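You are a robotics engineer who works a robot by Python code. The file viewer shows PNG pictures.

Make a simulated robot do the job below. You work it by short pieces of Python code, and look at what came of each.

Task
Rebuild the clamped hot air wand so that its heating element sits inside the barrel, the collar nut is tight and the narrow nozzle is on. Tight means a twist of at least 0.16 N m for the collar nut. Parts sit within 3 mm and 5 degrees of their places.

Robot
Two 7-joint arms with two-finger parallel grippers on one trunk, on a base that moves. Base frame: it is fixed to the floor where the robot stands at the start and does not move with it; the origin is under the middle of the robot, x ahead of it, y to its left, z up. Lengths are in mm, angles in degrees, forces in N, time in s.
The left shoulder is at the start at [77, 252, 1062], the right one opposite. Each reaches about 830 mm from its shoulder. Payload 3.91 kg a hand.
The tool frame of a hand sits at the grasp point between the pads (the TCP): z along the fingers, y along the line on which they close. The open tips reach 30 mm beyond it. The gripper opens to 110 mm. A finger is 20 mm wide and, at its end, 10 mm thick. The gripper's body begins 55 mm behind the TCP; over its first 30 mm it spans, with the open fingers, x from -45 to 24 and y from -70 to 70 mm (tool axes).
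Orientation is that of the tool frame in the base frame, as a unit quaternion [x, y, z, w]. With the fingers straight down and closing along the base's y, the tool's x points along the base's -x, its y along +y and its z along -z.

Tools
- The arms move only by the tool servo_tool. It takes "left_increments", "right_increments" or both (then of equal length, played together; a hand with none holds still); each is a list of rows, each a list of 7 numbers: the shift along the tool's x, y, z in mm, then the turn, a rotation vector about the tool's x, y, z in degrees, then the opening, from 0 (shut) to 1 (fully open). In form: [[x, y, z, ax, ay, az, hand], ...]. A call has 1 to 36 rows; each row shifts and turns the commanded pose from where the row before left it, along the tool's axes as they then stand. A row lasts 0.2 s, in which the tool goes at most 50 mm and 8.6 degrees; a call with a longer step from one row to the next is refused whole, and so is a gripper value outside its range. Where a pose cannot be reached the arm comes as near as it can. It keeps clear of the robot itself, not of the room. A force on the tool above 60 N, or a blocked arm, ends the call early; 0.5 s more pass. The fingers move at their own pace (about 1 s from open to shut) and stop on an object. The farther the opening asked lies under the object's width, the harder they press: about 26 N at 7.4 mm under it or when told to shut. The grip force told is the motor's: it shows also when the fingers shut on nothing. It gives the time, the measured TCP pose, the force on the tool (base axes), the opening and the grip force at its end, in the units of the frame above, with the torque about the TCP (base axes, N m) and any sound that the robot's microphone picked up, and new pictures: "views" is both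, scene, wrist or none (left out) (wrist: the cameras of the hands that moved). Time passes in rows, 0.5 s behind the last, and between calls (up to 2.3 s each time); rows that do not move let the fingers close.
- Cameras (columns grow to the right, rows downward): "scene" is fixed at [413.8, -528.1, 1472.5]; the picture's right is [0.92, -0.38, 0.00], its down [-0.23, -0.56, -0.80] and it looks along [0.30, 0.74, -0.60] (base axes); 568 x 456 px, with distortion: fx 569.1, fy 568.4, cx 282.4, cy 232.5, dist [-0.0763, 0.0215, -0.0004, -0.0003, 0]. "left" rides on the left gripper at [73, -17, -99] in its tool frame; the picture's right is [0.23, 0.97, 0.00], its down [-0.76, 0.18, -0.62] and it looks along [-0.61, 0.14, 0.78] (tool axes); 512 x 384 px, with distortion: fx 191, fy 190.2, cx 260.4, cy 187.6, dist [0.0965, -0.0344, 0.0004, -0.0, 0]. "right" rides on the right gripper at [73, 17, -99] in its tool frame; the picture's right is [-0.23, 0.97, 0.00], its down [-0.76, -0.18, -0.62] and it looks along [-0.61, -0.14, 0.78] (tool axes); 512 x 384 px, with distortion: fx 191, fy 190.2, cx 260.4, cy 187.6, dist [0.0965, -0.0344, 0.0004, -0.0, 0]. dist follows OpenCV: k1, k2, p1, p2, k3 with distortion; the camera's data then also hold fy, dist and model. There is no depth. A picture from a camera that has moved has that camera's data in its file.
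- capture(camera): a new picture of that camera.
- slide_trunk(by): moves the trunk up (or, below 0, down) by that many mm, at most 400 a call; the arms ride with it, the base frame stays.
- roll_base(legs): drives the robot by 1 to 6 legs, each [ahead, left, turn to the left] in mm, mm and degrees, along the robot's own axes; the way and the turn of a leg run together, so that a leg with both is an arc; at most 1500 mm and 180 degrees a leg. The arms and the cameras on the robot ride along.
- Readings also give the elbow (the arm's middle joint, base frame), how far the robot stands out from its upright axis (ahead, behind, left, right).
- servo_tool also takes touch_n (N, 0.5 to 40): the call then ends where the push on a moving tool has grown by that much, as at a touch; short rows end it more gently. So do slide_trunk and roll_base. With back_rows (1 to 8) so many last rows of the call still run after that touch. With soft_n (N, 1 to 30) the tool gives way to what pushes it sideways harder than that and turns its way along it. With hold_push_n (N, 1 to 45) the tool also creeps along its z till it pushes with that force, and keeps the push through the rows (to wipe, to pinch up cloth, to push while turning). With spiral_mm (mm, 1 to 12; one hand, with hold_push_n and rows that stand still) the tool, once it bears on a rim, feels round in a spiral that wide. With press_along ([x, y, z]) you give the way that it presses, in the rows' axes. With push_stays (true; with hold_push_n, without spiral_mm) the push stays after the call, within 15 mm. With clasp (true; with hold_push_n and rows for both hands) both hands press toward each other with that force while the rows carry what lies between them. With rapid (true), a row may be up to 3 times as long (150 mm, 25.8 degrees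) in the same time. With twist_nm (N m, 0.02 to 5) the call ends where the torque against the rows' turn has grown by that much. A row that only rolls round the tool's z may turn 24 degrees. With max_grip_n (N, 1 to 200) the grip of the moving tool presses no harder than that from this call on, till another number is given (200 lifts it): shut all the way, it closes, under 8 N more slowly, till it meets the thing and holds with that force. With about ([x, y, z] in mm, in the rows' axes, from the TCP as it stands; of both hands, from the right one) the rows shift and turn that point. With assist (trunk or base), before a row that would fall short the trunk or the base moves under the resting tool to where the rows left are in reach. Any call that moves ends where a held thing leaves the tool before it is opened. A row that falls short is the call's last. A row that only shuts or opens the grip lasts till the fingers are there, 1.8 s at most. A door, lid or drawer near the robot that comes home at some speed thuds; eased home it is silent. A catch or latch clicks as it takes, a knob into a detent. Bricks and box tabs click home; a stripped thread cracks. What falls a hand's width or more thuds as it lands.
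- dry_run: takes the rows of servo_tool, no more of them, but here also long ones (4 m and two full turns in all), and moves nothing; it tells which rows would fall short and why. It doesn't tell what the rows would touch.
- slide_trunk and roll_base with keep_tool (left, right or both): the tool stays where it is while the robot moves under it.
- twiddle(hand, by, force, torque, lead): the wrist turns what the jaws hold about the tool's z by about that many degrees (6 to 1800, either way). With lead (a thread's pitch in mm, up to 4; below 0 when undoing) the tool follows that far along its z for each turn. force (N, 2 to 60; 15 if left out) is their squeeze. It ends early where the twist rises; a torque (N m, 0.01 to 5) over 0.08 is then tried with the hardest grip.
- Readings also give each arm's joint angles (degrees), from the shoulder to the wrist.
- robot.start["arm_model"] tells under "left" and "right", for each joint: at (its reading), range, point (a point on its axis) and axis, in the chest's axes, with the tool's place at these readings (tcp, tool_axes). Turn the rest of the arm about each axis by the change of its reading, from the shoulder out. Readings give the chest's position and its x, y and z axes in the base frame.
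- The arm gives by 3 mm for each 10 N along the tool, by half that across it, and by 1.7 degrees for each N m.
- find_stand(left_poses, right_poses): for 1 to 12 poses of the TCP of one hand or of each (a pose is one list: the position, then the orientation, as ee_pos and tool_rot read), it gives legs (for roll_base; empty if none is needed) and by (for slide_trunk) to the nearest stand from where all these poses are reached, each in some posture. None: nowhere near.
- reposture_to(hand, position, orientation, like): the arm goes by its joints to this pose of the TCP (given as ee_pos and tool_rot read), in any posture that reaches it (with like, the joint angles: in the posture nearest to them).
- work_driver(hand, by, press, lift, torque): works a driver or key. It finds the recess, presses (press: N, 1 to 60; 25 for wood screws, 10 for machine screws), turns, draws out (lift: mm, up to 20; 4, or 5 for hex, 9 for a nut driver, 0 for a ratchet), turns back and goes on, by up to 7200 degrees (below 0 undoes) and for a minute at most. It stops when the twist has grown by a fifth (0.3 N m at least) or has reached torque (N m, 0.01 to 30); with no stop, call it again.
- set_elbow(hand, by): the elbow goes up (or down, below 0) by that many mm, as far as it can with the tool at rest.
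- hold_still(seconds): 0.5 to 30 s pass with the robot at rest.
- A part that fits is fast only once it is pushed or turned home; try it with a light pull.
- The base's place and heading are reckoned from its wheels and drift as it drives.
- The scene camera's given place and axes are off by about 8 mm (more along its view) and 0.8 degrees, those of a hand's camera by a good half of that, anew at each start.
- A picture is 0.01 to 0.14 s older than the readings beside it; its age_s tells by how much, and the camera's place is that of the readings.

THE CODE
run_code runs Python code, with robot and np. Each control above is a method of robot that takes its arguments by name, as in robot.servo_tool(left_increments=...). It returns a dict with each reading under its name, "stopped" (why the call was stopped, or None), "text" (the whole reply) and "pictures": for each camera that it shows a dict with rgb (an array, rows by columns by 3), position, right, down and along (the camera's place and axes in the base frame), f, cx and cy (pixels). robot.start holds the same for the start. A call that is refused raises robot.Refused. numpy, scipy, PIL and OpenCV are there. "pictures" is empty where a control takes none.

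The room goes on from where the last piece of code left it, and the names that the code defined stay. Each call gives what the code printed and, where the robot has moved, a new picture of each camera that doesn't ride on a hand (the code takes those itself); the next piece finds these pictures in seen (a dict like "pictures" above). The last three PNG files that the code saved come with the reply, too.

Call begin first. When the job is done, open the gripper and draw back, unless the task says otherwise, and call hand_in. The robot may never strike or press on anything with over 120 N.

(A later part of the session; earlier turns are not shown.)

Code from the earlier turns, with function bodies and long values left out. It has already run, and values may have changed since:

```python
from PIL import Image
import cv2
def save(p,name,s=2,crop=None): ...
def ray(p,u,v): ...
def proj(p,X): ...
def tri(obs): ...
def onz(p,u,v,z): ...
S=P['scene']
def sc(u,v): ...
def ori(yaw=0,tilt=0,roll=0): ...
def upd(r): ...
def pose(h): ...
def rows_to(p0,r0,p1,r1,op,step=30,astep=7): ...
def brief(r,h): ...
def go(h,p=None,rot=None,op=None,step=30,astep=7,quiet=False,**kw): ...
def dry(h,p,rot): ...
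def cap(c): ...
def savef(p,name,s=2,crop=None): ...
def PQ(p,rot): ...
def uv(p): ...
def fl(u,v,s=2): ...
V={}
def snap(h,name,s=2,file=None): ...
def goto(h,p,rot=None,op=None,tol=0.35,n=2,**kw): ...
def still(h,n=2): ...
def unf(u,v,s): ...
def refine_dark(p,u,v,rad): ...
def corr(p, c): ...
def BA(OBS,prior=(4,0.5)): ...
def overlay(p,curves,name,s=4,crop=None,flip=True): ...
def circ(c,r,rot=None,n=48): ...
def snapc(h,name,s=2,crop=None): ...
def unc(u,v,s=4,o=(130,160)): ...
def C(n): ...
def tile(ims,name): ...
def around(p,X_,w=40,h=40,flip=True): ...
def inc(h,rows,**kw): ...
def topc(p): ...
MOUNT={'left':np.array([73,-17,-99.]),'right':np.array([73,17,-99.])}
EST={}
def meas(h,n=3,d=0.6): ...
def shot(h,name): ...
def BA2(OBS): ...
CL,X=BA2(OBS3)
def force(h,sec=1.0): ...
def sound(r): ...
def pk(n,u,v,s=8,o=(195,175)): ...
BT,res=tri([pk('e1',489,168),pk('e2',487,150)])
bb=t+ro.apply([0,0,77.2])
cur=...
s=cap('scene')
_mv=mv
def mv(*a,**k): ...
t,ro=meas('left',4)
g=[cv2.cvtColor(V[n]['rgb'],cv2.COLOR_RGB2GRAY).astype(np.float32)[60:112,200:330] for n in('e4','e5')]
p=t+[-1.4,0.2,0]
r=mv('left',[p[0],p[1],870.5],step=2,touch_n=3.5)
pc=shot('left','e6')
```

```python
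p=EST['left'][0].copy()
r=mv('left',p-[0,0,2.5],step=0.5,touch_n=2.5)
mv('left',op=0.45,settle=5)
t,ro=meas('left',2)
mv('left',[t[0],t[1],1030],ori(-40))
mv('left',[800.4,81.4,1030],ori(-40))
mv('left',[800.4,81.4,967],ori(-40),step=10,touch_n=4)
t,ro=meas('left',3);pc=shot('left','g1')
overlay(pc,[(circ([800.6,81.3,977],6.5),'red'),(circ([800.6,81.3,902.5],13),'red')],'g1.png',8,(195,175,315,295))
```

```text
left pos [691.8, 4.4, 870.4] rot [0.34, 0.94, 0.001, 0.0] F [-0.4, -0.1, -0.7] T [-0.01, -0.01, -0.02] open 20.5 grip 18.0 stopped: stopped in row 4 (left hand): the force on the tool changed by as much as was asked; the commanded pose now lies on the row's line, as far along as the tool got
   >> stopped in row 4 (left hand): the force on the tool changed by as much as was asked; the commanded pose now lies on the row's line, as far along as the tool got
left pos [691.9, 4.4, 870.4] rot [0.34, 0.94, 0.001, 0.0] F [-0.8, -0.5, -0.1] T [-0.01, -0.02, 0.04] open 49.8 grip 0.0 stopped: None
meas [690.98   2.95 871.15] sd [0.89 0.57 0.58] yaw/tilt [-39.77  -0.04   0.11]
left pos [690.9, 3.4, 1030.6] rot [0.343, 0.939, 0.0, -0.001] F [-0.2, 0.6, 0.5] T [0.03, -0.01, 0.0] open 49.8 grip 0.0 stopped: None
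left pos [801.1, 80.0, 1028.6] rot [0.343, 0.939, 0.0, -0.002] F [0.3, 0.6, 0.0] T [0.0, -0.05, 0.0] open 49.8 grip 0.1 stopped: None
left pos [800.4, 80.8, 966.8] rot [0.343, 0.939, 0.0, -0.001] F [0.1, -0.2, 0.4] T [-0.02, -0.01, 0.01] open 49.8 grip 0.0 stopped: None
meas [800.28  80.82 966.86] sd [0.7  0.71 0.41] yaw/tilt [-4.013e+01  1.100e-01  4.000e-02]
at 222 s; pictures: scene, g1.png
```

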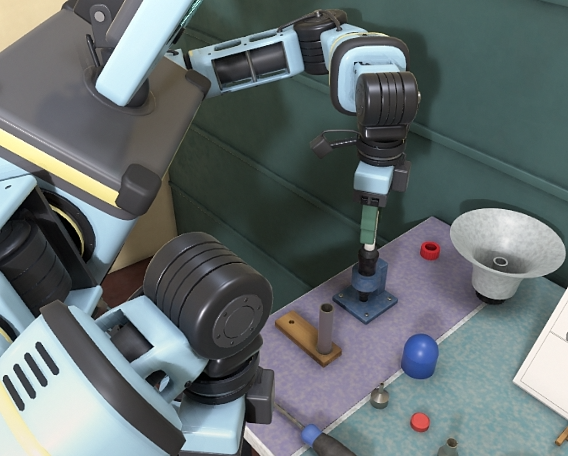

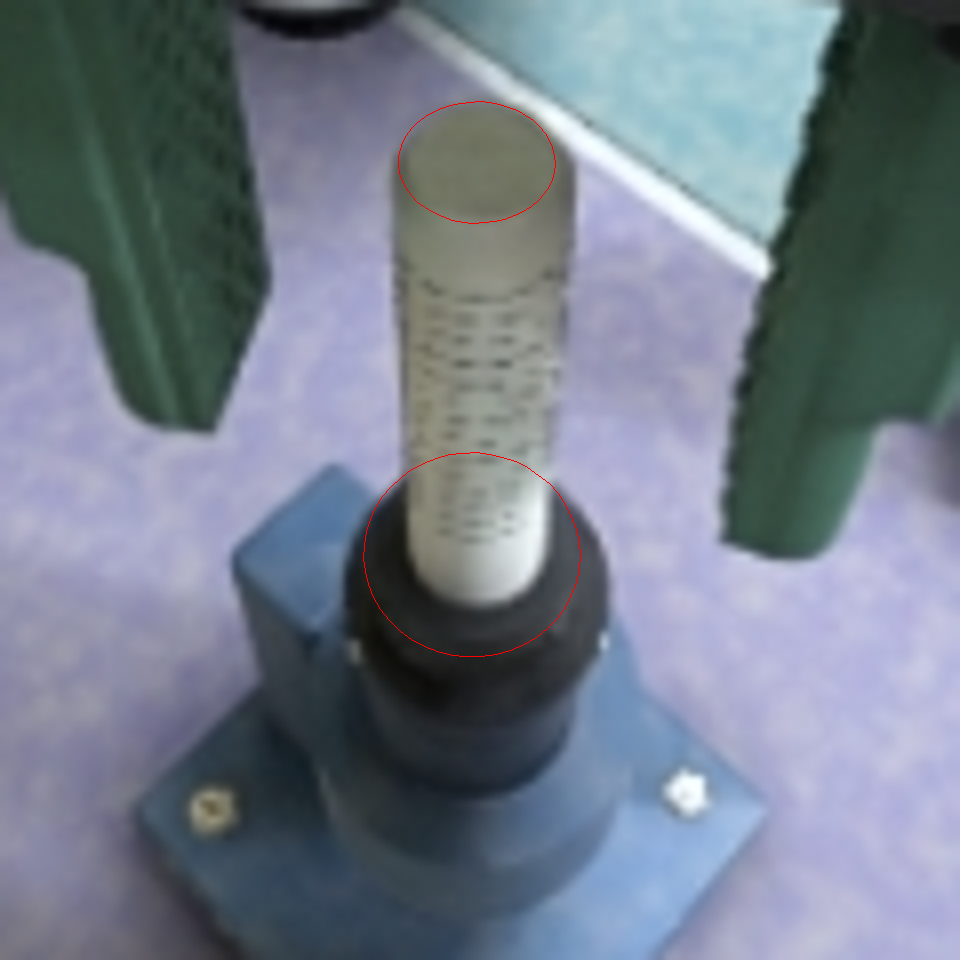

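```python
mv('left',t+[0.25,0.3,0],op=0.2,settle=4)
mv('left',op=0.0,max_grip_n=15,settle=5)
force('left')
g0=shot('left','g2')
for j in range(7):
    r=inc('left',[[0,0,-0.6,0,0,0],[0]*6,[0]*6,[0]*6]);sound(r);print(r['left_ee_pos'],r['left_contact_force'],r.get('left_mean force'))
    if r['left_mean force'][2]<-2.8:break
g1=shot('left','g3')
tile([overlay(g0,[],None,6,(215,175,295,295)),overlay(g1,[],None,6,(215,175,295,295))],'o.png')
```

```text
left pos [799.9, 80.3, 967.1] rot [0.343, 0.939, 0.0, -0.001] F [0.0, 0.2, 1.4] T [0.02, -0.02, -0.01] open 21.4 grip 0.0 stopped: None
left pos [800.1, 80.5, 967.2] rot [0.343, 0.939, 0.0, -0.001] F [0.5, -0.5, 0.2] T [-0.03, 0.0, 0.03] open 15.0 grip 15.2 stopped: None
   >> heard: snap
F [ 1.1 -0.6 -0.1] T [0.01 0.   0.02] open 15.0 grip 14.5
[800.1, 80.5, 967.2] [-0.1, -0.3, 0.0] [0.2, 0.11, 0.18]
[800.1, 80.5, 967.2] [-0.5, -0.5, -2.3] [-0.04, 0.12, -2.56]
[800.2, 80.5, 967.2] [0.0, -0.1, -6.3] [-0.67, 0.06, -5.69]
at 230 s; pictures: scene, o.png
```

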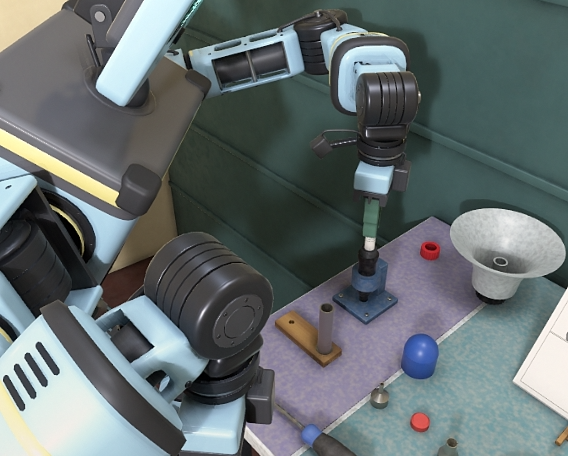

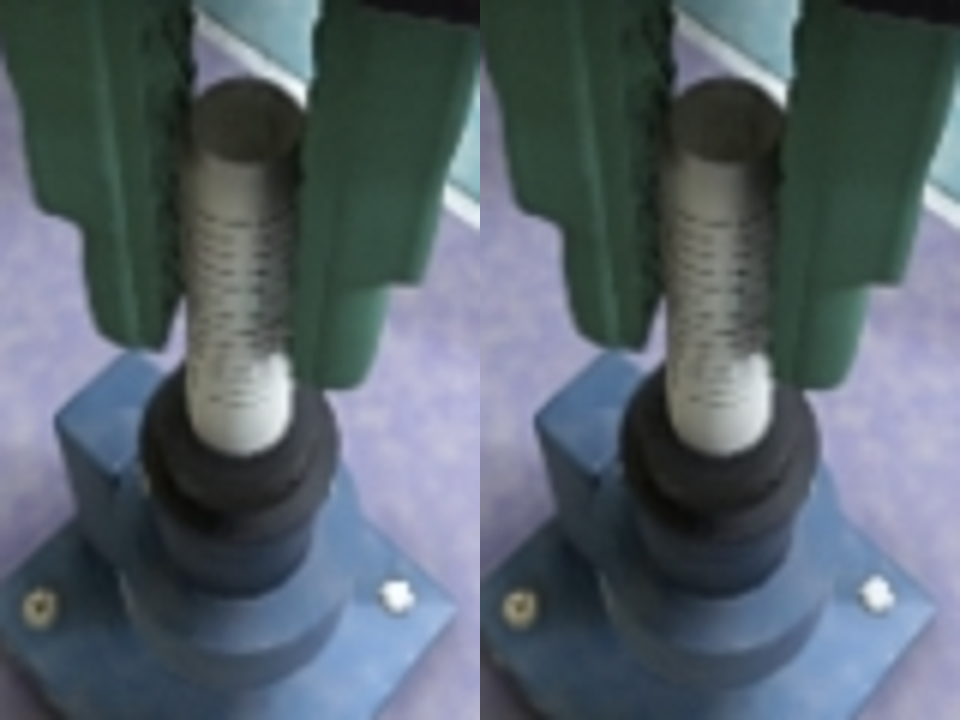

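```python
r=inc('left',[[0,0,0.6,0,0,0]]*3+[[0]*6]*4);sound(r);print(r['left_mean force'])
r=inc('left',[[0,0,0.6,0,0,0]]*2+[[0]*6]*4);sound(r);print(r['left_mean force'])
def capavg(c,n=4):
    ps=[cap(c) for i in range(n)];p=dict(ps[-1]);p['f32']=np.mean([q['rgb'].astype(np.float32) for q in ps],0);p['rgb']=p['f32'].round().astype(np.uint8);return p
REFg=capavg('left')
r=mv('left',op=0.2,settle=4)
r=mv('left',op=0.45,settle=4)
t,ro=meas('left',4);shot('left','g4')
mv('left',[t[0],t[1],1030],ori(-40))
SE=capavg('scene')
def rect(p,Wxy,z0,z1,half=22,ds=0.1,dz=0.5):
    d=np.array([Wxy[0]-p['position'][0],Wxy[1]-p['position'][1],0]);d/=np.linalg.norm(d)
    e=np.array([d[1],-d[0],0])   # to the right as seen from the camera
    s=np.arange(-half,half+1e-6,ds);z=np.arange(z1,z0-1e-6,-dz)
    G=np.array([Wxy[0],Wxy[1],0])+s[None,:,None]*e+z[:,None,None]*np.array([0,0,1.])
    q=proj(p,G.reshape(-1,3)).reshape(len(z),len(s),2).astype(np.float32)
    im=cv2.remap(p.get('f32',p['rgb'].astype(np.float32)),q[...,0],q[...,1],cv2.INTER_CUBIC)
    return im,s,z,e
def rimg(im,sx=2,sy=10): return Image.fromarray(im.clip(0,255).astype(np.uint8)).resize((int(im.shape[1]*sx),int(im.shape[0]*sy)),Image.BILINEAR)
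def edges(im,s,z,za,zb,rad,c=0,win=2.5):
    prof=im[(z>=za)&(z<=zb)].mean(0)
    g=np.linalg.norm(np.gradient(cv2.GaussianBlur(prof[None],(0,0),3)[0],axis=0),axis=1)
    out=[]
    for sg in(-1,1):
        m=np.abs(s-(c+sg*rad))<win;gg=g[m];w=np.clip(gg-0.5*gg.max(),0,None);out.append((s[m]*w).sum()/w.sum())
    return round((out[0]+out[1])/2,2),round(out[1]-out[0],2)
# scene position of the wand axis in the scene camera's own frame
o,d=ray(S,372.5,210);WS=(o+d*(985-o[2])/d[2])[:2];print(WS)
im,s,z,e=rect(SE,WS,880,1060)
for za in range(920,980,10):print(za,edges(im,s,z,za,za+10,8,win=4))
im2,s2,z2,e2=rect(C('g4'),[800.3,81.1],850,1000)
for za in range(905,975,10):print('hand',za,edges(im2,s2,z2,za,za+10,8))
tile([rimg(im,1,2.5),rimg(im2,1,2.5)],'o.png')
```

```text
[-0.59, 0.13, -0.01]
[-0.52, 0.29, -0.1]
left pos [800.7, 81.7, 966.1] rot [0.343, 0.939, 0.0, -0.001] F [0.0, -0.1, -0.5] T [0.01, 0.01, 0.01] open 21.6 grip 0.0 stopped: None
left pos [800.7, 81.7, 966.1] rot [0.343, 0.939, 0.0, -0.001] F [0.6, 0.4, -1.2] T [0.0, 0.02, 0.02] open 49.9 grip 0.0 stopped: None
meas [800.29  81.4  967.15] sd [0.98 0.37 0.56] yaw/tilt [-4.013e+01  1.100e-01  4.000e-02]
left pos [799.9, 82.1, 1029.5] rot [0.344, 0.939, -0.001, 0.003] F [-0.2, 1.4, -0.4] T [-0.03, 0.05, 0.0] open 49.9 grip 0.0 stopped: None
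[807.41274252  69.18398074]
920 (np.float64(1.12), np.float64(15.71))
930 (np.float64(1.03), np.float64(15.68))
940 (np.float64(0.77), np.float64(15.49))
950 (np.float64(0.84), np.float64(15.67))
960 (np.float64(0.85), np.float64(15.84))
970 (np.float64(0.86), np.float64(15.61))
hand 905 (np.float64(-0.07), np.float64(16.17))
hand 915 (np.float64(-0.5), np.float64(17.13))
hand 925 (np.float64(-0.08), np.float64(16.02))
hand 935 (np.float64(-0.13), np.float64(16.19))
hand 945 (np.float64(0.08), np.float64(16.35))
hand 955 (np.float64(0.02), np.float64(16.18))
hand 965 (np.float64(-0.08), np.float64(15.96))
at 242 s; pictures: scene, o.png
```

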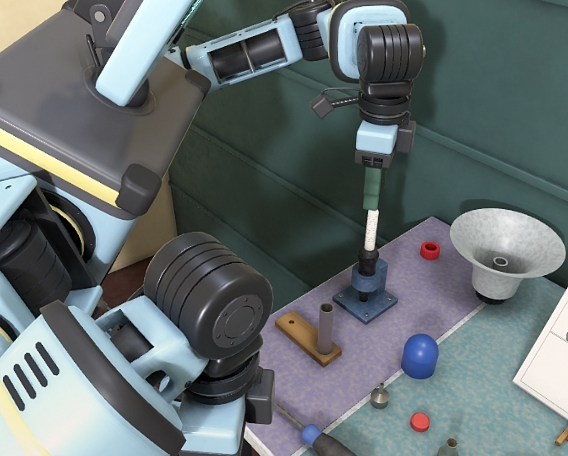

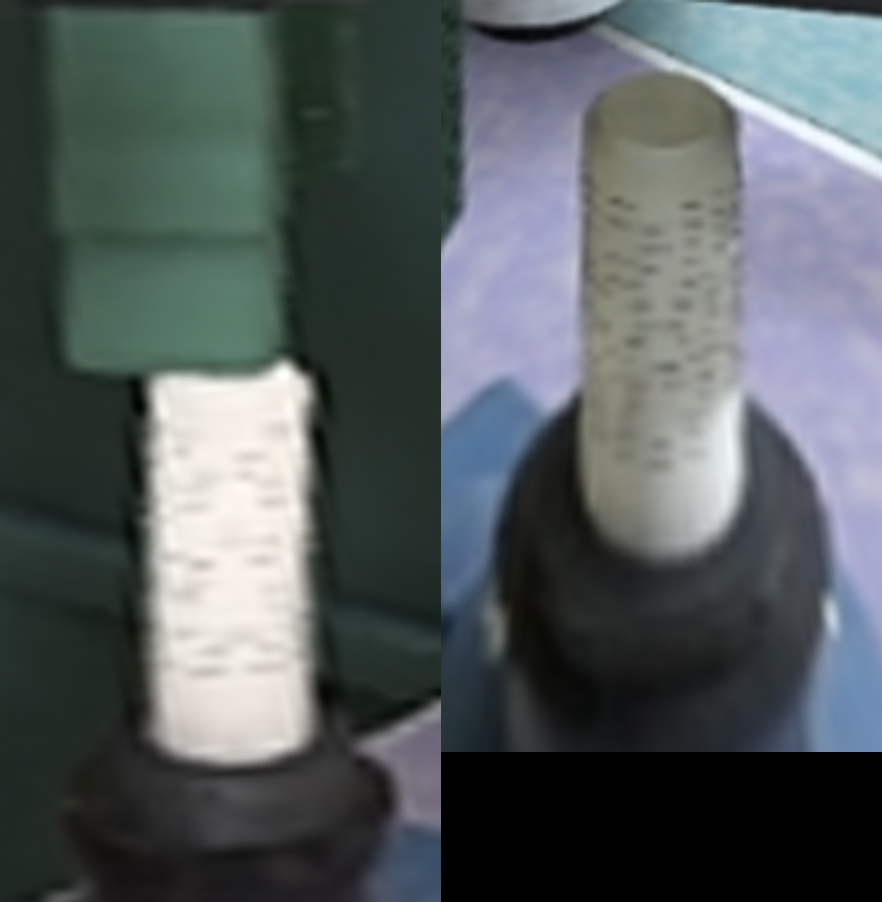

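```python
mv('left',[690.6,3.2,1030],ori(-40),op=0.5)
mv('left',[690.6,3.2,925],ori(-40))
t,ro=meas('left',1)
mv('left',[690.6,3.2,871],ori(-40),step=10,touch_n=5)
t,ro=meas('left',3);pc=shot('left','h1')
im2,s2,z2,e2=rect(pc,t[:2],770,900)
for za in range(810,870,15):print('hand',za,edges(im2,s2,z2,za,za+15,11))
overlay(pc,[(circ([t[0],t[1],881],11),'red'),(circ([t[0],t[1],793.6],13.3),'red')],'o.png',8,(195,175,315,295))
```

```text
left pos [689.3, 3.2, 1027.6] rot [0.34, 0.94, 0.0, 0.002] F [0.3, 0.1, -0.4] T [0.0, -0.01, 0.02] open 55.0 grip 0.1 stopped: None
left pos [689.4, 5.3, 925.3] rot [0.34, 0.941, 0.0, 0.003] F [0.0, 0.7, -0.1] T [-0.05, -0.02, 0.02] open 55.0 grip 0.1 stopped: None
meas [689.68   4.96 923.7 ] sd [0.77 0.65 0.71] yaw/tilt [-39.73  -0.32  -0.12]
left pos [692.1, 1.3, 870.2] rot [0.343, 0.939, -0.001, 0.001] F [0.4, -1.0, 0.5] T [0.05, 0.0, -0.01] open 55.0 grip 0.0 stopped: None
meas [690.86   0.89 870.76] sd [0.74 0.62 0.86] yaw/tilt [-40.13  -0.07  -0.15]
hand 810 (np.float64(-2.08), np.float64(21.81))
hand 825 (np.float64(-2.18), np.float64(21.87))
hand 840 (np.float64(-2.19), np.float64(21.99))
hand 855 (np.float64(-2.22), np.float64(22.06))
at 252 s; pictures: scene, o.png
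```

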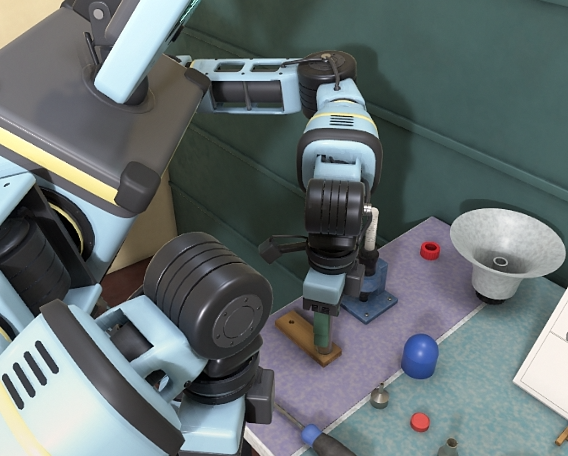

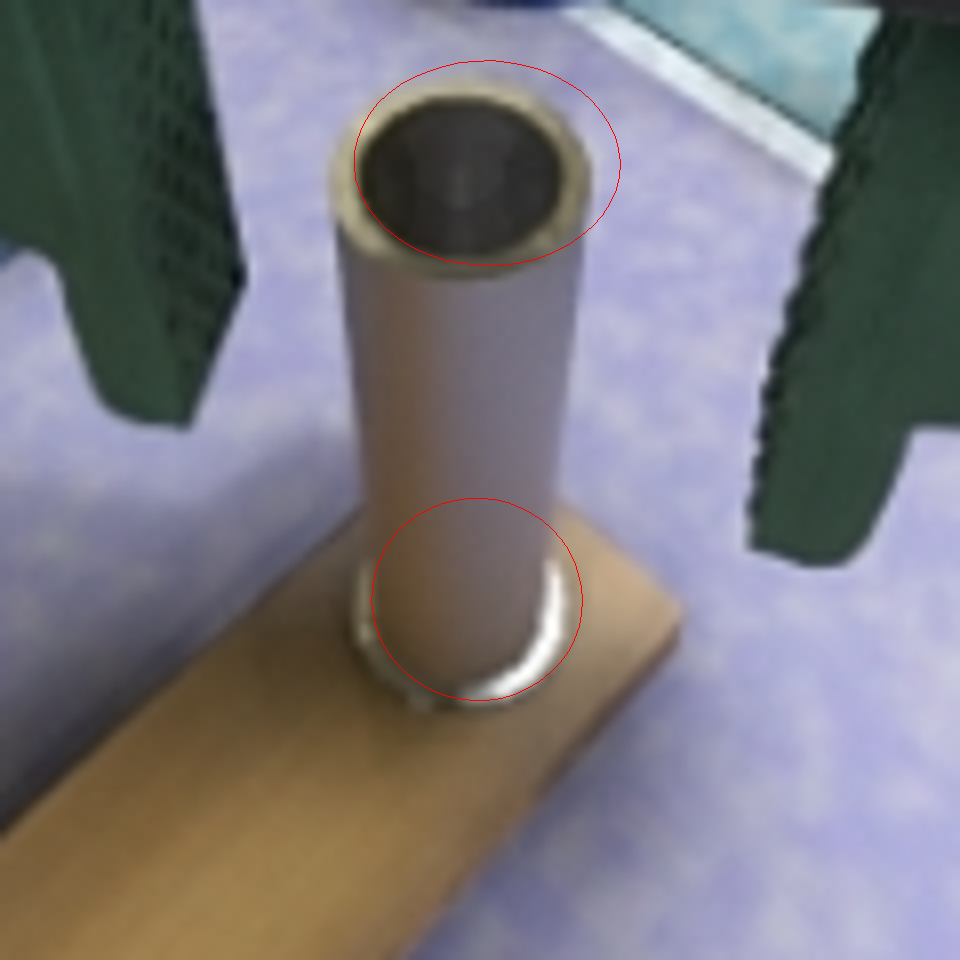

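```python
def nudge(h,d,settle=3,**kw):
    t,ro=EST[h];dl=ro.inv().apply(d)
    n=int(max(1,np.ceil(np.linalg.norm(d)/kw.pop('step',5))))
    r=inc(h,[[*(dl/n),0,0,0]]*n+[[0]*6]*settle,**kw);sound(r)
    EST[h]=(t+np.array(d),pose(h)[1]) if not r['stopped'] else pose(h)
    return r
def btop(pc,u,v,z=880.8):
    q=refine_dark(pc,u,v,17);return q,onz(pc,q[0],q[1],z)
def dark_top(pc,z,guess):
    u,v=proj(pc,[guess[0],guess[1],z])[0]
    g=cv2.cvtColor(pc['rgb'],cv2.COLOR_RGB2GRAY).astype(np.float32);k=8;n=41
    w=cv2.resize(cv2.getRectSubPix(g,(n,n),(u,v)),None,fx=k,fy=k,interpolation=cv2.INTER_CUBIC);c=n*k//2
    m=(w<95).astype(np.uint8);m=cv2.morphologyEx(m,cv2.MORPH_OPEN,cv2.getStructuringElement(cv2.MORPH_ELLIPSE,(31,31)))
    nl,lab=cv2.connectedComponents(m);ys,xs=np.nonzero(lab==lab[c,c])
    uu,vv=u+(xs.mean()-(n*k-1)/2)/k,v+(ys.mean()-(n*k-1)/2)/k
    o,d=ray(pc,uu,vv);return o+d*(z-o[2])/d[2],np.sqrt(len(xs)/np.pi)/k
for i in range(4):
    pc=shot('left','h2');t,ro=EST['left']
    b_,rad=dark_top(pc,880.8,t+[0,1 if i==0 else 0,0]);d=b_-t;d[2]=0
    print(d.round(2),rad,ro.as_quat().round(3))
    if np.linalg.norm(d)<0.3:break
    nudge('left',d*0.7)
overlay(pc,[(circ([t[0],t[1],880.8],11),'red'),(circ([t[0],t[1],793.6],13.3),'red')],'o.png',8,(195,175,315,295))
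```

```text
[-2.89  4.9   0.  ] 13.31142971934147 [ 0.343  0.939 -0.001  0.001]
[-1.55  1.53  0.  ] 13.366240952961462 [ 0.343  0.939 -0.001  0.001]
[-1.06  1.04  0.  ] 13.622944279013007 [ 0.343  0.939 -0.001  0.001]
[ 2.68 -2.39  0.  ] 11.08994960647983 [ 0.343  0.939 -0.001  0.001]
at 256 s; pictures: scene, o.png
```

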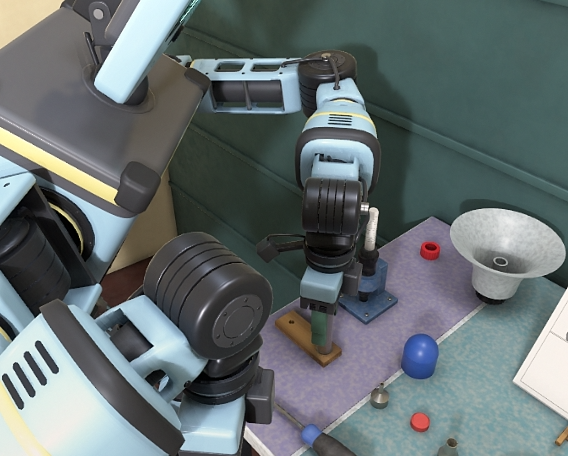

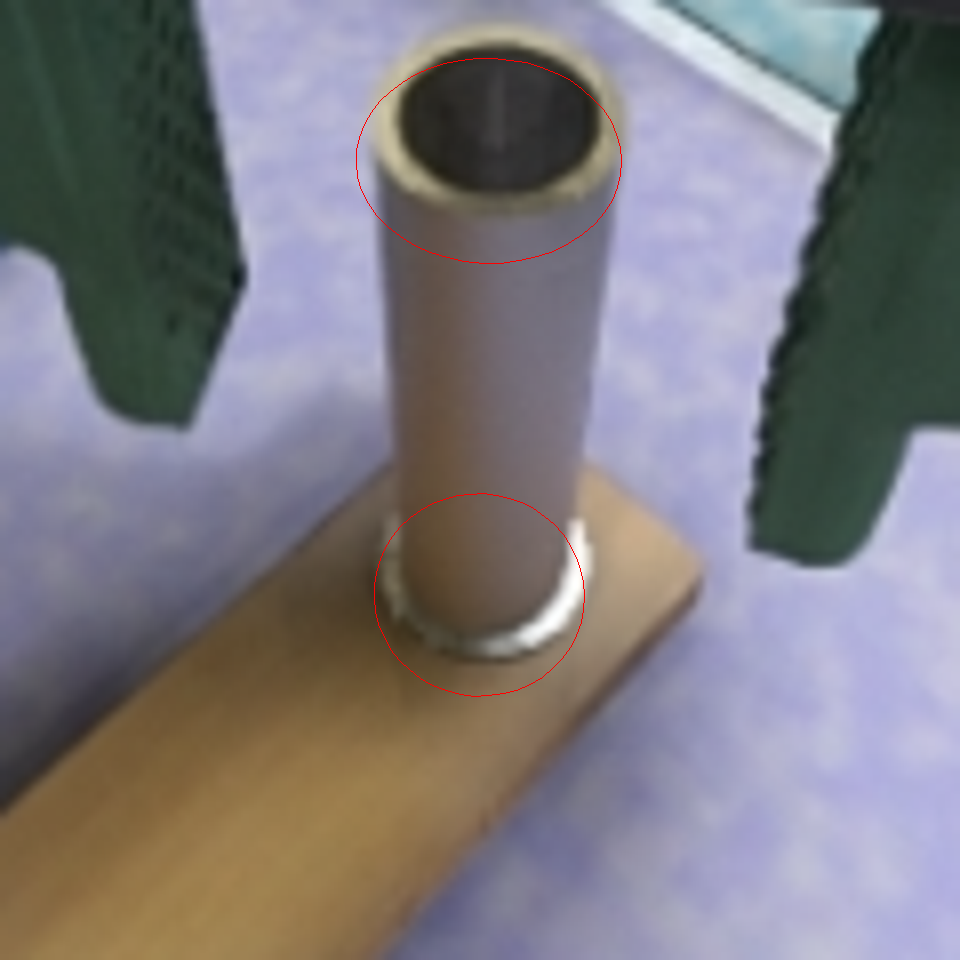

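```python
def dark_top(pc,z,guess,th=72):
    u,v=proj(pc,[guess[0],guess[1],z])[0]
    g=pc['rgb'][...,0].astype(np.float32);k=8;n=45
    w=cv2.resize(cv2.getRectSubPix(g,(n,n),(u,v)),None,fx=k,fy=k,interpolation=cv2.INTER_CUBIC);c=n*k//2
    m=(w<th).astype(np.uint8);m=cv2.morphologyEx(m,cv2.MORPH_OPEN,cv2.getStructuringElement(cv2.MORPH_ELLIPSE,(15,15)))
    nl,lab=cv2.connectedComponents(m);ys,xs=np.nonzero(lab==lab[c,c])
    hull=cv2.convexHull(np.c_[xs,ys].astype(np.int32));M=cv2.moments(hull)
    uu,vv=u+(M['m10']/M['m00']-(n*k-1)/2)/k,v+(M['m01']/M['m00']-(n*k-1)/2)/k
    o,d=ray(pc,uu,vv);return o+d*(z-o[2])/d[2],np.sqrt(M['m00']/np.pi)/k
for i in range(5):
    pc=shot('left','h2');t,ro=EST['left']
    b_,rad=dark_top(pc,880.8,t,85);d=b_-t;d[2]=0
    print(d.round(2),rad,ro.as_quat().round(3))
    if np.linalg.norm(d)<0.35 or not 10<rad<12:break
    nudge('left',d*0.8)
overlay(pc,[(circ([t[0],t[1],880.8],11),'red'),(circ([t[0],t[1],793.6],13.3),'red')],'o.png',8,(195,175,315,295))
```

```text
[ 0.79 -0.15  0.  ] 10.946745551453553 [ 0.343  0.939 -0.001  0.001]
[ 0.43 -0.12  0.  ] 11.156238268065449 [ 0.343  0.939 -0.001  0.001]
[-0.57 -0.76  0.  ] 11.164482755452577 [ 0.343  0.939 -0.001  0.001]
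[ 0.67 -0.31  0.  ] 11.388976768081884 [ 0.343  0.939 -0.001  0.001]
[ 0.65 -0.37  0.  ] 11.326905071552163 [ 0.343  0.939 -0.001  0.001]
at 260 s; pictures: scene, o.png
```

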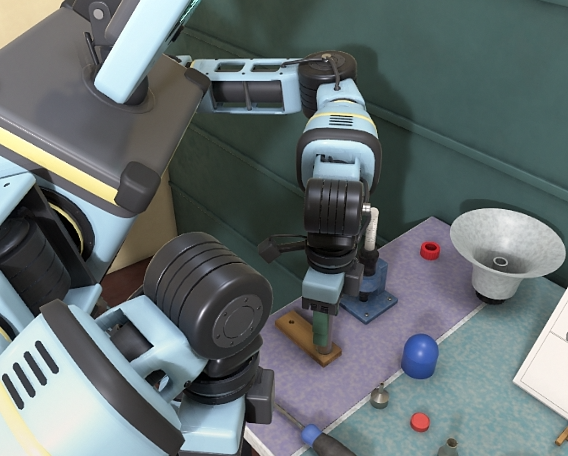

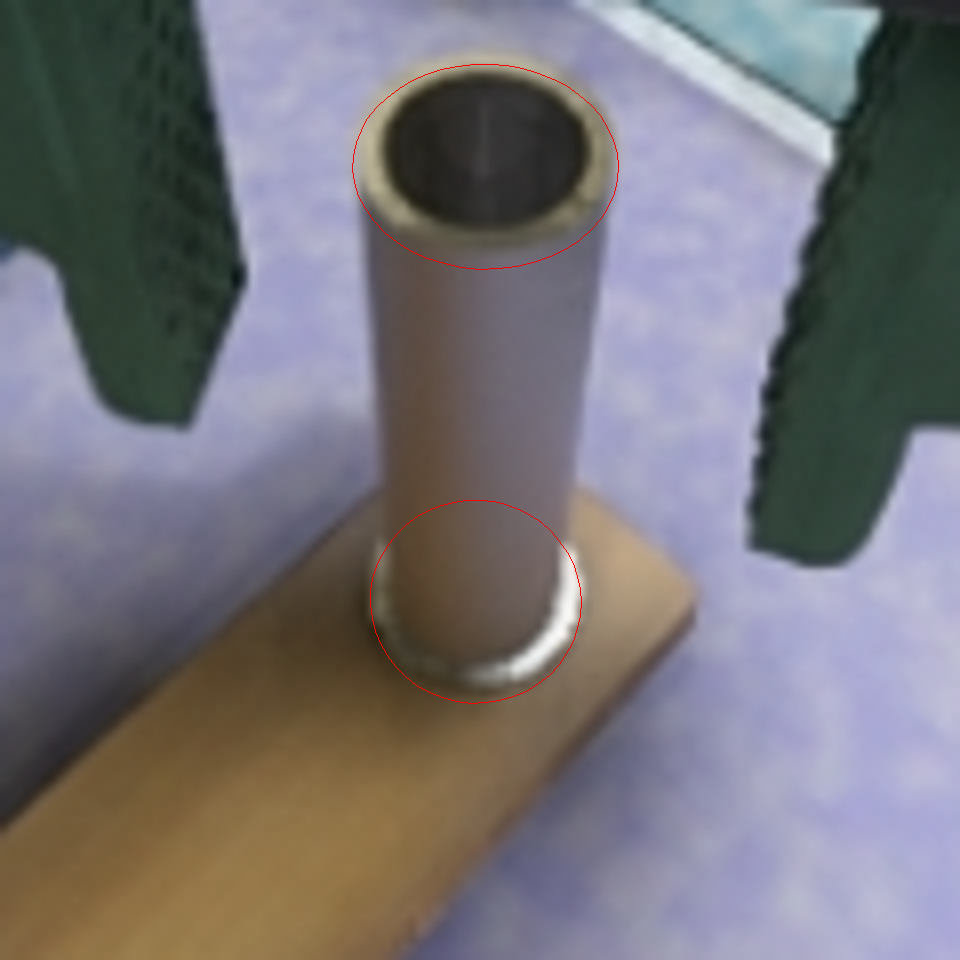

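```python
nudge('left',np.array([0,0,28.]))
t,ro=meas('left',2)
for i in range(4):
    pc=shot('left','h2');t,ro=EST['left']
    b_,rad=dark_top(pc,880.8,t,85);d=b_-t;d[2]=0
    print(d.round(2),rad,ro.as_quat().round(3))
    if np.linalg.norm(d)<0.6 or not 8.5<rad<11:break
    nudge('left',d*0.7)
mv('left',op=0.27,settle=4)
mv('left',op=0.0,max_grip_n=5,settle=10);force('left')
pc=shot('left','h3');t,ro=EST['left'];print(t)
overlay(pc,[(circ([t[0],t[1],880.8],11),'red'),(circ([t[0],t[1],793.6],13.3),'red')],'o.png',8,(195,195,315,315))
```

```text
meas [691.24   3.83 899.15] sd [0.8  0.58 0.63] yaw/tilt [-40.13  -0.07  -0.15]
[-1.03  0.02  0.  ] 9.77624826416908 [ 0.343  0.939 -0.001  0.001]
[-0.09 -0.38  0.  ] 9.83116538282848 [ 0.343  0.939 -0.001  0.001]
left pos [691.2, 4.8, 899.3] rot [0.343, 0.939, -0.001, 0.001] F [0.5, -0.1, 0.5] T [-0.04, -0.02, -0.03] open 30.1 grip 0.0 stopped: None
left pos [691.2, 4.8, 899.3] rot [0.343, 0.939, -0.001, 0.001] F [0.6, 0.2, -0.1] T [0.0, 0.0, -0.03] open 20.6 grip 4.0 stopped: None
F [ 0.3 -0.4  0.3] T [ 0.02 -0.02  0.01] open 20.6 grip 3.9
[690.52315375   3.84428647 899.14620577]
at 272 s; pictures: scene, o.png
```

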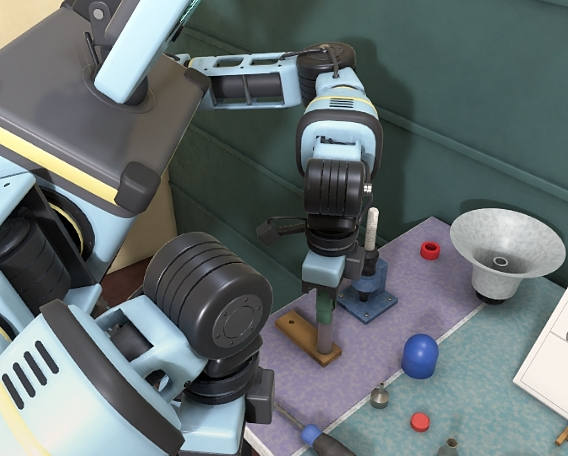

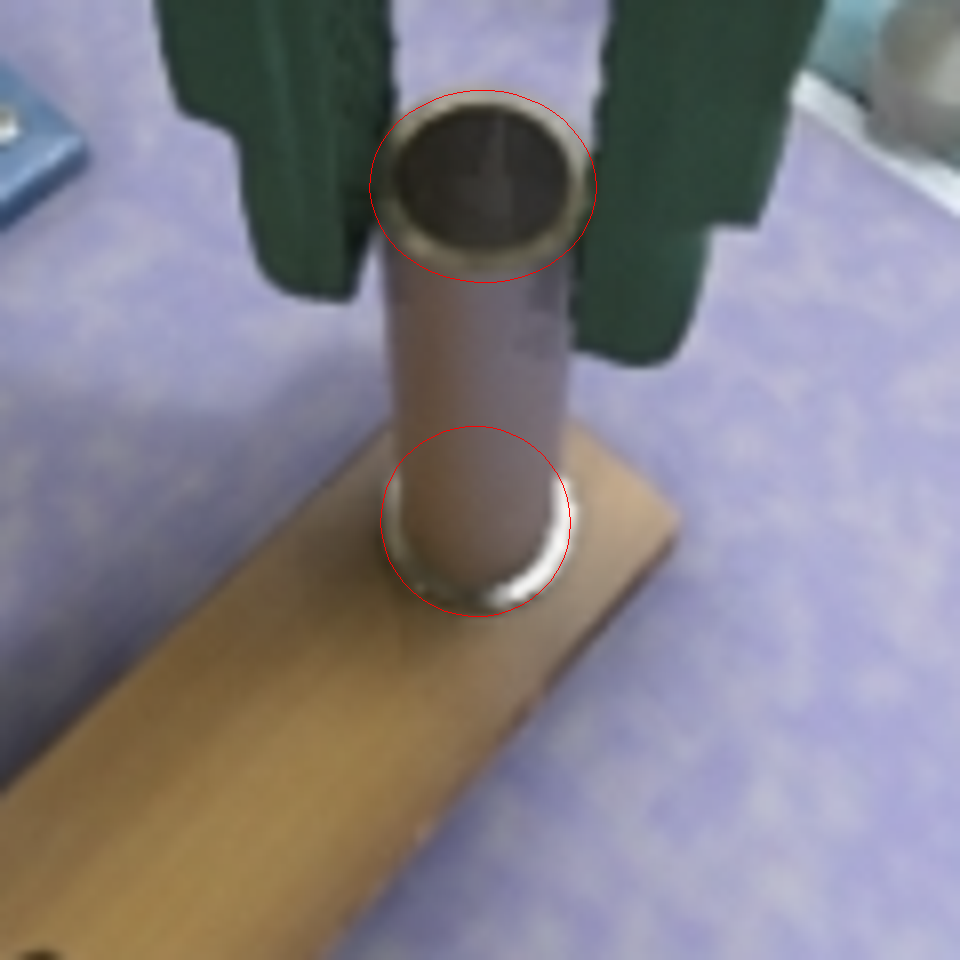

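```python
def inhand(pc,zt):
    t,ro=pc['ee'];b_,rad=dark_top(pc,t[2]-zt,t,85);return ro.inv().apply(b_-t).round(2),round(rad,2)
print(inhand(C('h3'),18.3))
nudge('left',np.array([0,0,12.]),step=2);force('left',2)
pc=shot('left','h4');a=inhand(pc,18.3);print(a)
if abs(a[0][0]-inhand(C('h3'),18.3)[0][0])<0.4:
    t,ro=EST['left']
    mv('left',[t[0],t[1],1097],ro,step=12)
    print(inhand(shot('left','h5'),18.3))
    mv('left',[800.3,81.1,1097],ro,step=10)
    t,ro=meas('left',3);pc=shot('left','h6');print(inhand(pc,18.3))
    SE=capavg('scene')
    im,s,z,e=rect(SE,WS,880,1110)
    for za in range(930,1070,10):print(za,edges(im,s,z,za,za+10,8 if za<985 else 11,win=4))
    im2,s2,z2,e2=rect(pc,t[:2],850,1110)
    tile([rimg(im,1,2),rimg(im2,1,2)],'o.png')
```

```text
(array([-0.68,  7.33, 18.29]), np.float64(17.27))
F [-0.5  1.  -0.5] T [-0.02  0.01  0.  ] open 20.6 grip 3.3
(array([-0.67,  7.25, 18.29]), np.float64(17.35))
left pos [690.1, 4.8, 1096.3] rot [0.343, 0.939, -0.001, 0.001] F [0.0, 0.4, -0.1] T [0.0, 0.02, 0.01] open 20.6 grip 3.5 stopped: None
(array([-0.85,  7.48, 18.29]), np.float64(17.14))
left pos [800.6, 81.2, 1097.2] rot [0.343, 0.939, -0.001, 0.0] F [0.3, -0.3, -0.3] T [0.01, 0.03, -0.02] open 20.6 grip 4.2 stopped: None
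meas [ 800.04   81.69 1096.35] sd [0.73 0.69 0.69] yaw/tilt [-40.13  -0.07  -0.15]
(array([ 1.86,  6.25, 18.29]), np.float64(18.87))
930 (np.float64(1.02), np.float64(15.67))
940 (np.float64(0.78), np.float64(15.48))
950 (np.float64(0.86), np.float64(15.65))
960 (np.float64(0.85), np.float64(15.85))
970 (np.float64(0.86), np.float64(15.61))
980 (np.float64(0.96), np.float64(15.93))
990 (np.float64(0.96), np.float64(24.53))
1000 (np.float64(0.2), np.float64(24.17))
1010 (np.float64(0.75), np.float64(21.56))
1020 (np.float64(0.82), np.float64(21.38))
1030 (np.float64(0.68), np.float64(21.76))
1040 (np.float64(0.82), np.float64(21.8))
1050 (np.float64(0.68), np.float64(22.1))
1060 (np.float64(-0.18), np.float64(23.3))
at 286 s; pictures: scene, o.png
```

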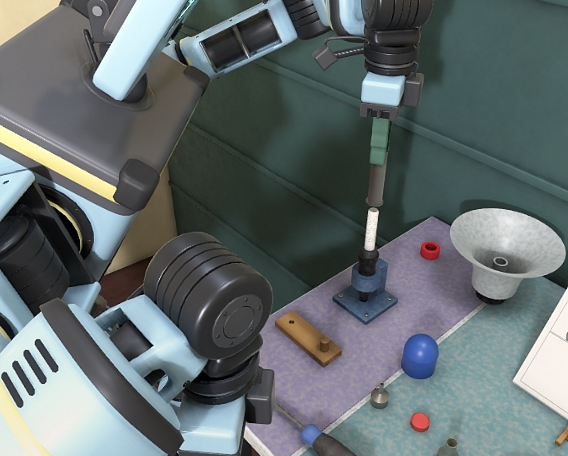

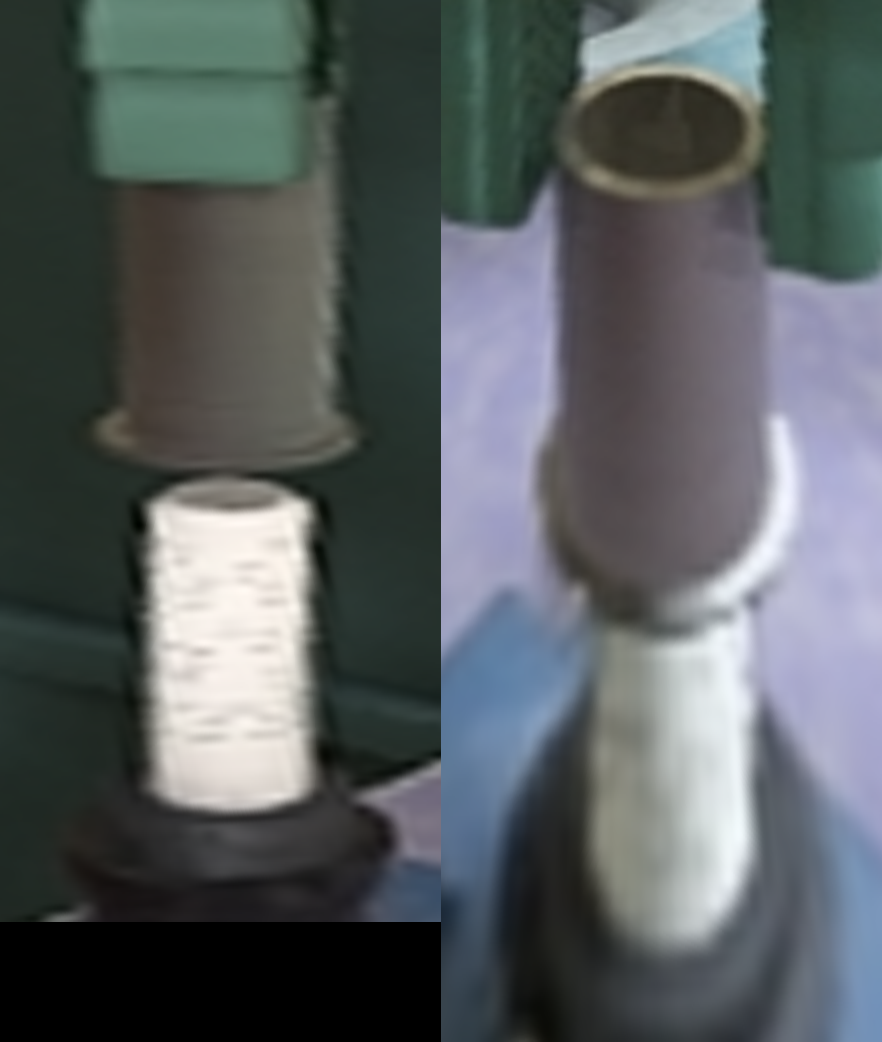

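```python
def align(show=True):
    t,ro=EST['left'];p=dict(capavg('left',3));p['position']=t+ro.apply(MOUNT['left']);p['ee']=(t,ro);pc=corr(p,CL)
    SE=capavg('scene',3);zb=t[2]-105.5
    im,s,z,e=rect(SE,WS,880,1110)
    sb=np.array([edges(im,s,z,za,za+15,11,c=0.8,win=3) for za in(zb+18,zb+33,zb+48)],float)
    im2,s2,z2,e2=rect(pc,t[:2],850,1110)
    hb=np.array([edges(im2,s2,z2,za,za+15,11) for za in(zb+24,zb+36,zb+48)],float)
    he=np.array([edges(im2,s2,z2,za,za+10,8,c=0.5) for za in(895,905,915,925,935) if za+10<zb-38]+[[np.nan,np.nan]],float)
    print('scene barrel',sb.tolist(),'| hand barrel',hb.tolist(),'| hand elem',he[:-1].tolist(),'e',e.round(2),e2.round(2),ro.as_quat().round(3))
    if show:tile([rimg(im,1,2),rimg(im2,1,2)],'o.png')
    return sb,hb,he,e,e2
sb,hb,he,e,e2=align(False)
nudge('left',np.array([0,0,-8.])+0.6*e2,step=2)
sb,hb,he,e,e2=align()
```

```text
scene barrel [[0.74, 21.44], [0.77, 21.6], [0.81, 21.91]] | hand barrel [[0.08, 21.01], [0.11, 21.02], [-0.23, 20.61]] | hand elem [[1.0, 16.18], [0.97, 15.83], [0.92, 15.8], [0.74, 16.86], [0.59, 15.98]] e [ 0.83 -0.55  0.  ] [-0.48 -0.88  0.  ] [ 0.343  0.939 -0.001  0.001]
scene barrel [[0.88, 21.63], [0.94, 21.56], [0.96, 21.78]] | hand barrel [[0.13, 21.1], [0.15, 21.15], [-0.12, 20.78]] | hand elem [[-0.25, 16.29], [0.13, 16.83], [0.13, 16.43], [-0.05, 16.05]] e [ 0.83 -0.55  0.  ] [-0.48 -0.88  0.  ] [ 0.343  0.939 -0.001  0.001]
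at 287 s; pictures: scene, o.png
```

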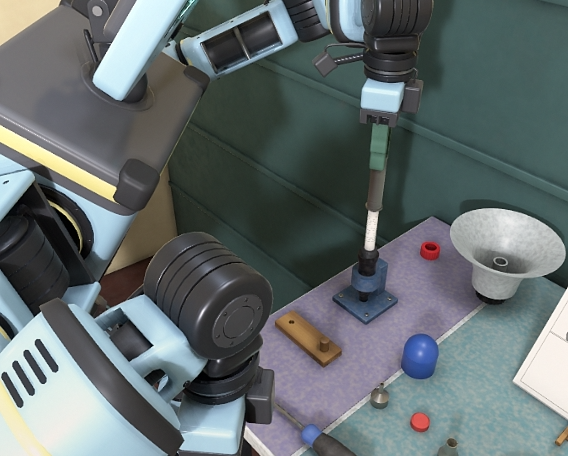

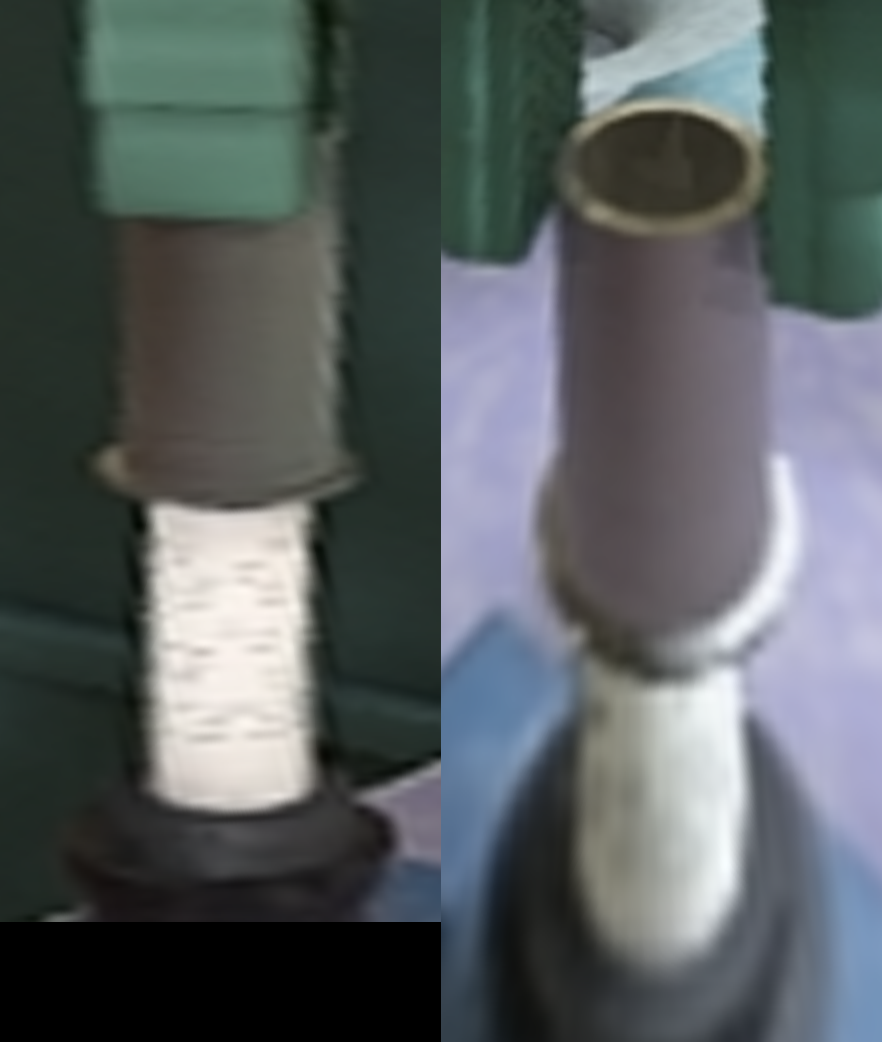

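```python
for i in range(3):
    r=nudge('left',np.array([0,0,-10.]),step=1,touch_n=3)
    print(EST['left'][0].round(1),r['left_mean force'] if 'left_mean force' in r else r['left_contact_force'],r['left_opening'])
    sb,hb,he,e,e2=align(i==2)
    if r['stopped'] or 'heard' in r['text']:break
```

```text
[ 799.8   81.2 1078.4] [0.23, -0.14, -0.59] 20.6
scene barrel [[0.52, 21.69], [0.5, 21.6], [0.58, 21.54]] | hand barrel [[-0.11, 20.92], [-0.02, 20.94], [-0.38, 20.5]] | hand elem [[-0.79, 15.59], [-0.41, 16.22], [-0.31, 16.05]] e [ 0.83 -0.55  0.  ] [-0.48 -0.88  0.  ] [ 0.343  0.939 -0.001  0.001]
[ 799.8   81.2 1068.4] [-0.29, 0.3, -0.23] 20.6
scene barrel [[1.17, 21.69], [1.05, 21.53], [0.94, 21.61]] | hand barrel [[-0.25, 20.9], [-0.22, 20.99], [-0.4, 20.72]] | hand elem [[-0.57, 15.95], [-0.46, 16.42]] e [ 0.83 -0.55  0.  ] [-0.48 -0.88  0.  ] [ 0.343  0.939 -0.001  0.001]
   >> heard: pop
[ 799.8   81.2 1058.4] [0.06, -0.39, -0.84] 20.6
scene barrel [[1.47, 21.88], [1.25, 21.68], [1.15, 21.57]] | hand barrel [[-0.04, 20.89], [-0.1, 20.87], [-0.06, 20.96]] | hand elem [[-0.0, 15.98]] e [ 0.83 -0.55  0.  ] [-0.48 -0.88  0.  ] [ 0.343  0.939 -0.001  0.001]
at 296 s; pictures: scene, o.png
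```

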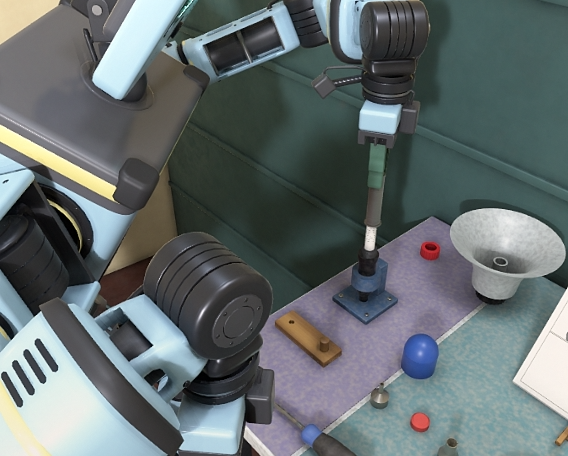

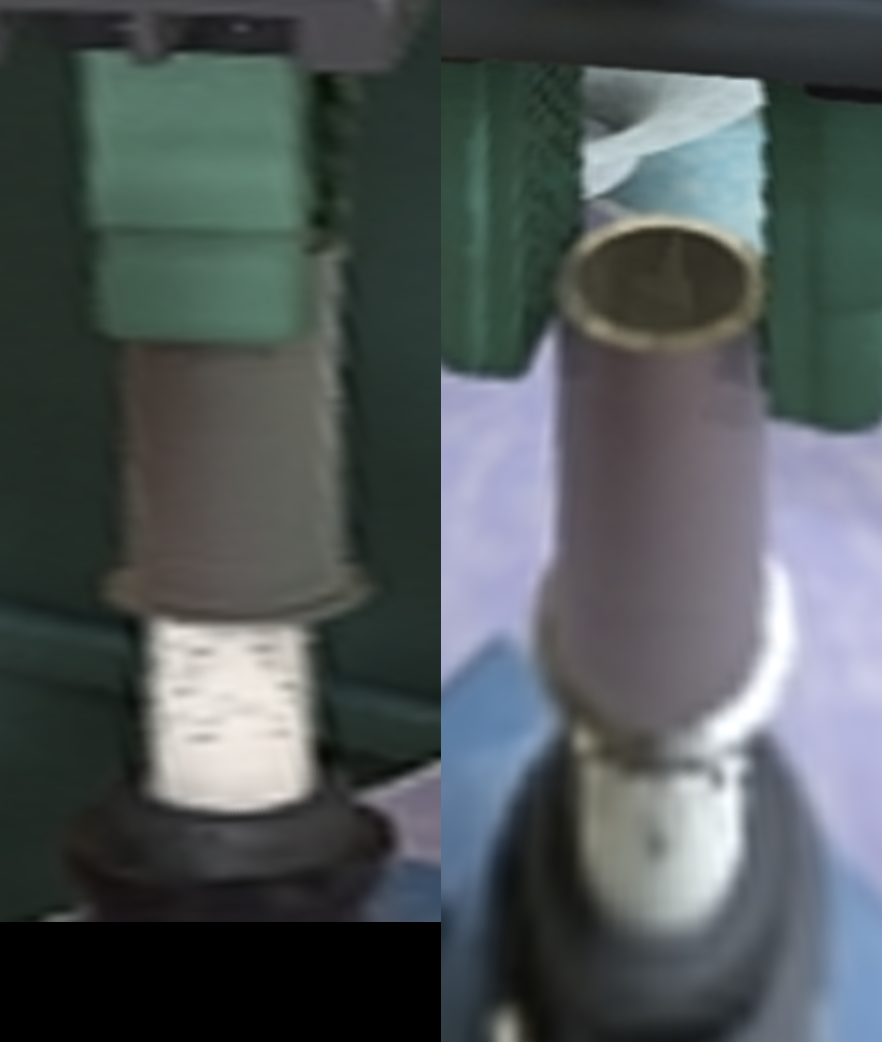

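```python
SE2=capavg('scene',6)
im,s,z,e=rect(SE2,WS,880,1110)
for za in range(915,950,8):print(za,edges(im,s,z,za,za+8,8,c=0.8,win=3))
im0,s,z,e=rect(SE,WS,880,1110)
for za in range(915,950,8):print('before',za,edges(im0,s,z,za,za+8,8,c=0.8,win=3))
a=SE2['f32'][200:275,345:400];b=SE['f32'][200:275,345:400]
Image.fromarray(np.hstack([a,b,128+2*(a-b)]).clip(0,255).astype(np.uint8)).resize((165*8,75*8),Image.BICUBIC).save('o.png')
```

```text
915 (np.float64(1.27), np.float64(15.68))
923 (np.float64(1.03), np.float64(15.68))
931 (np.float64(1.0), np.float64(15.71))
939 (np.float64(0.94), np.float64(15.47))
947 (np.float64(0.72), np.float64(15.53))
before 915 (np.float64(1.27), np.float64(15.7))
before 923 (np.float64(1.04), np.float64(15.71))
before 931 (np.float64(1.03), np.float64(15.64))
before 939 (np.float64(0.89), np.float64(15.47))
before 947 (np.float64(0.74), np.float64(15.66))
at 296 s; pictures: o.png
```

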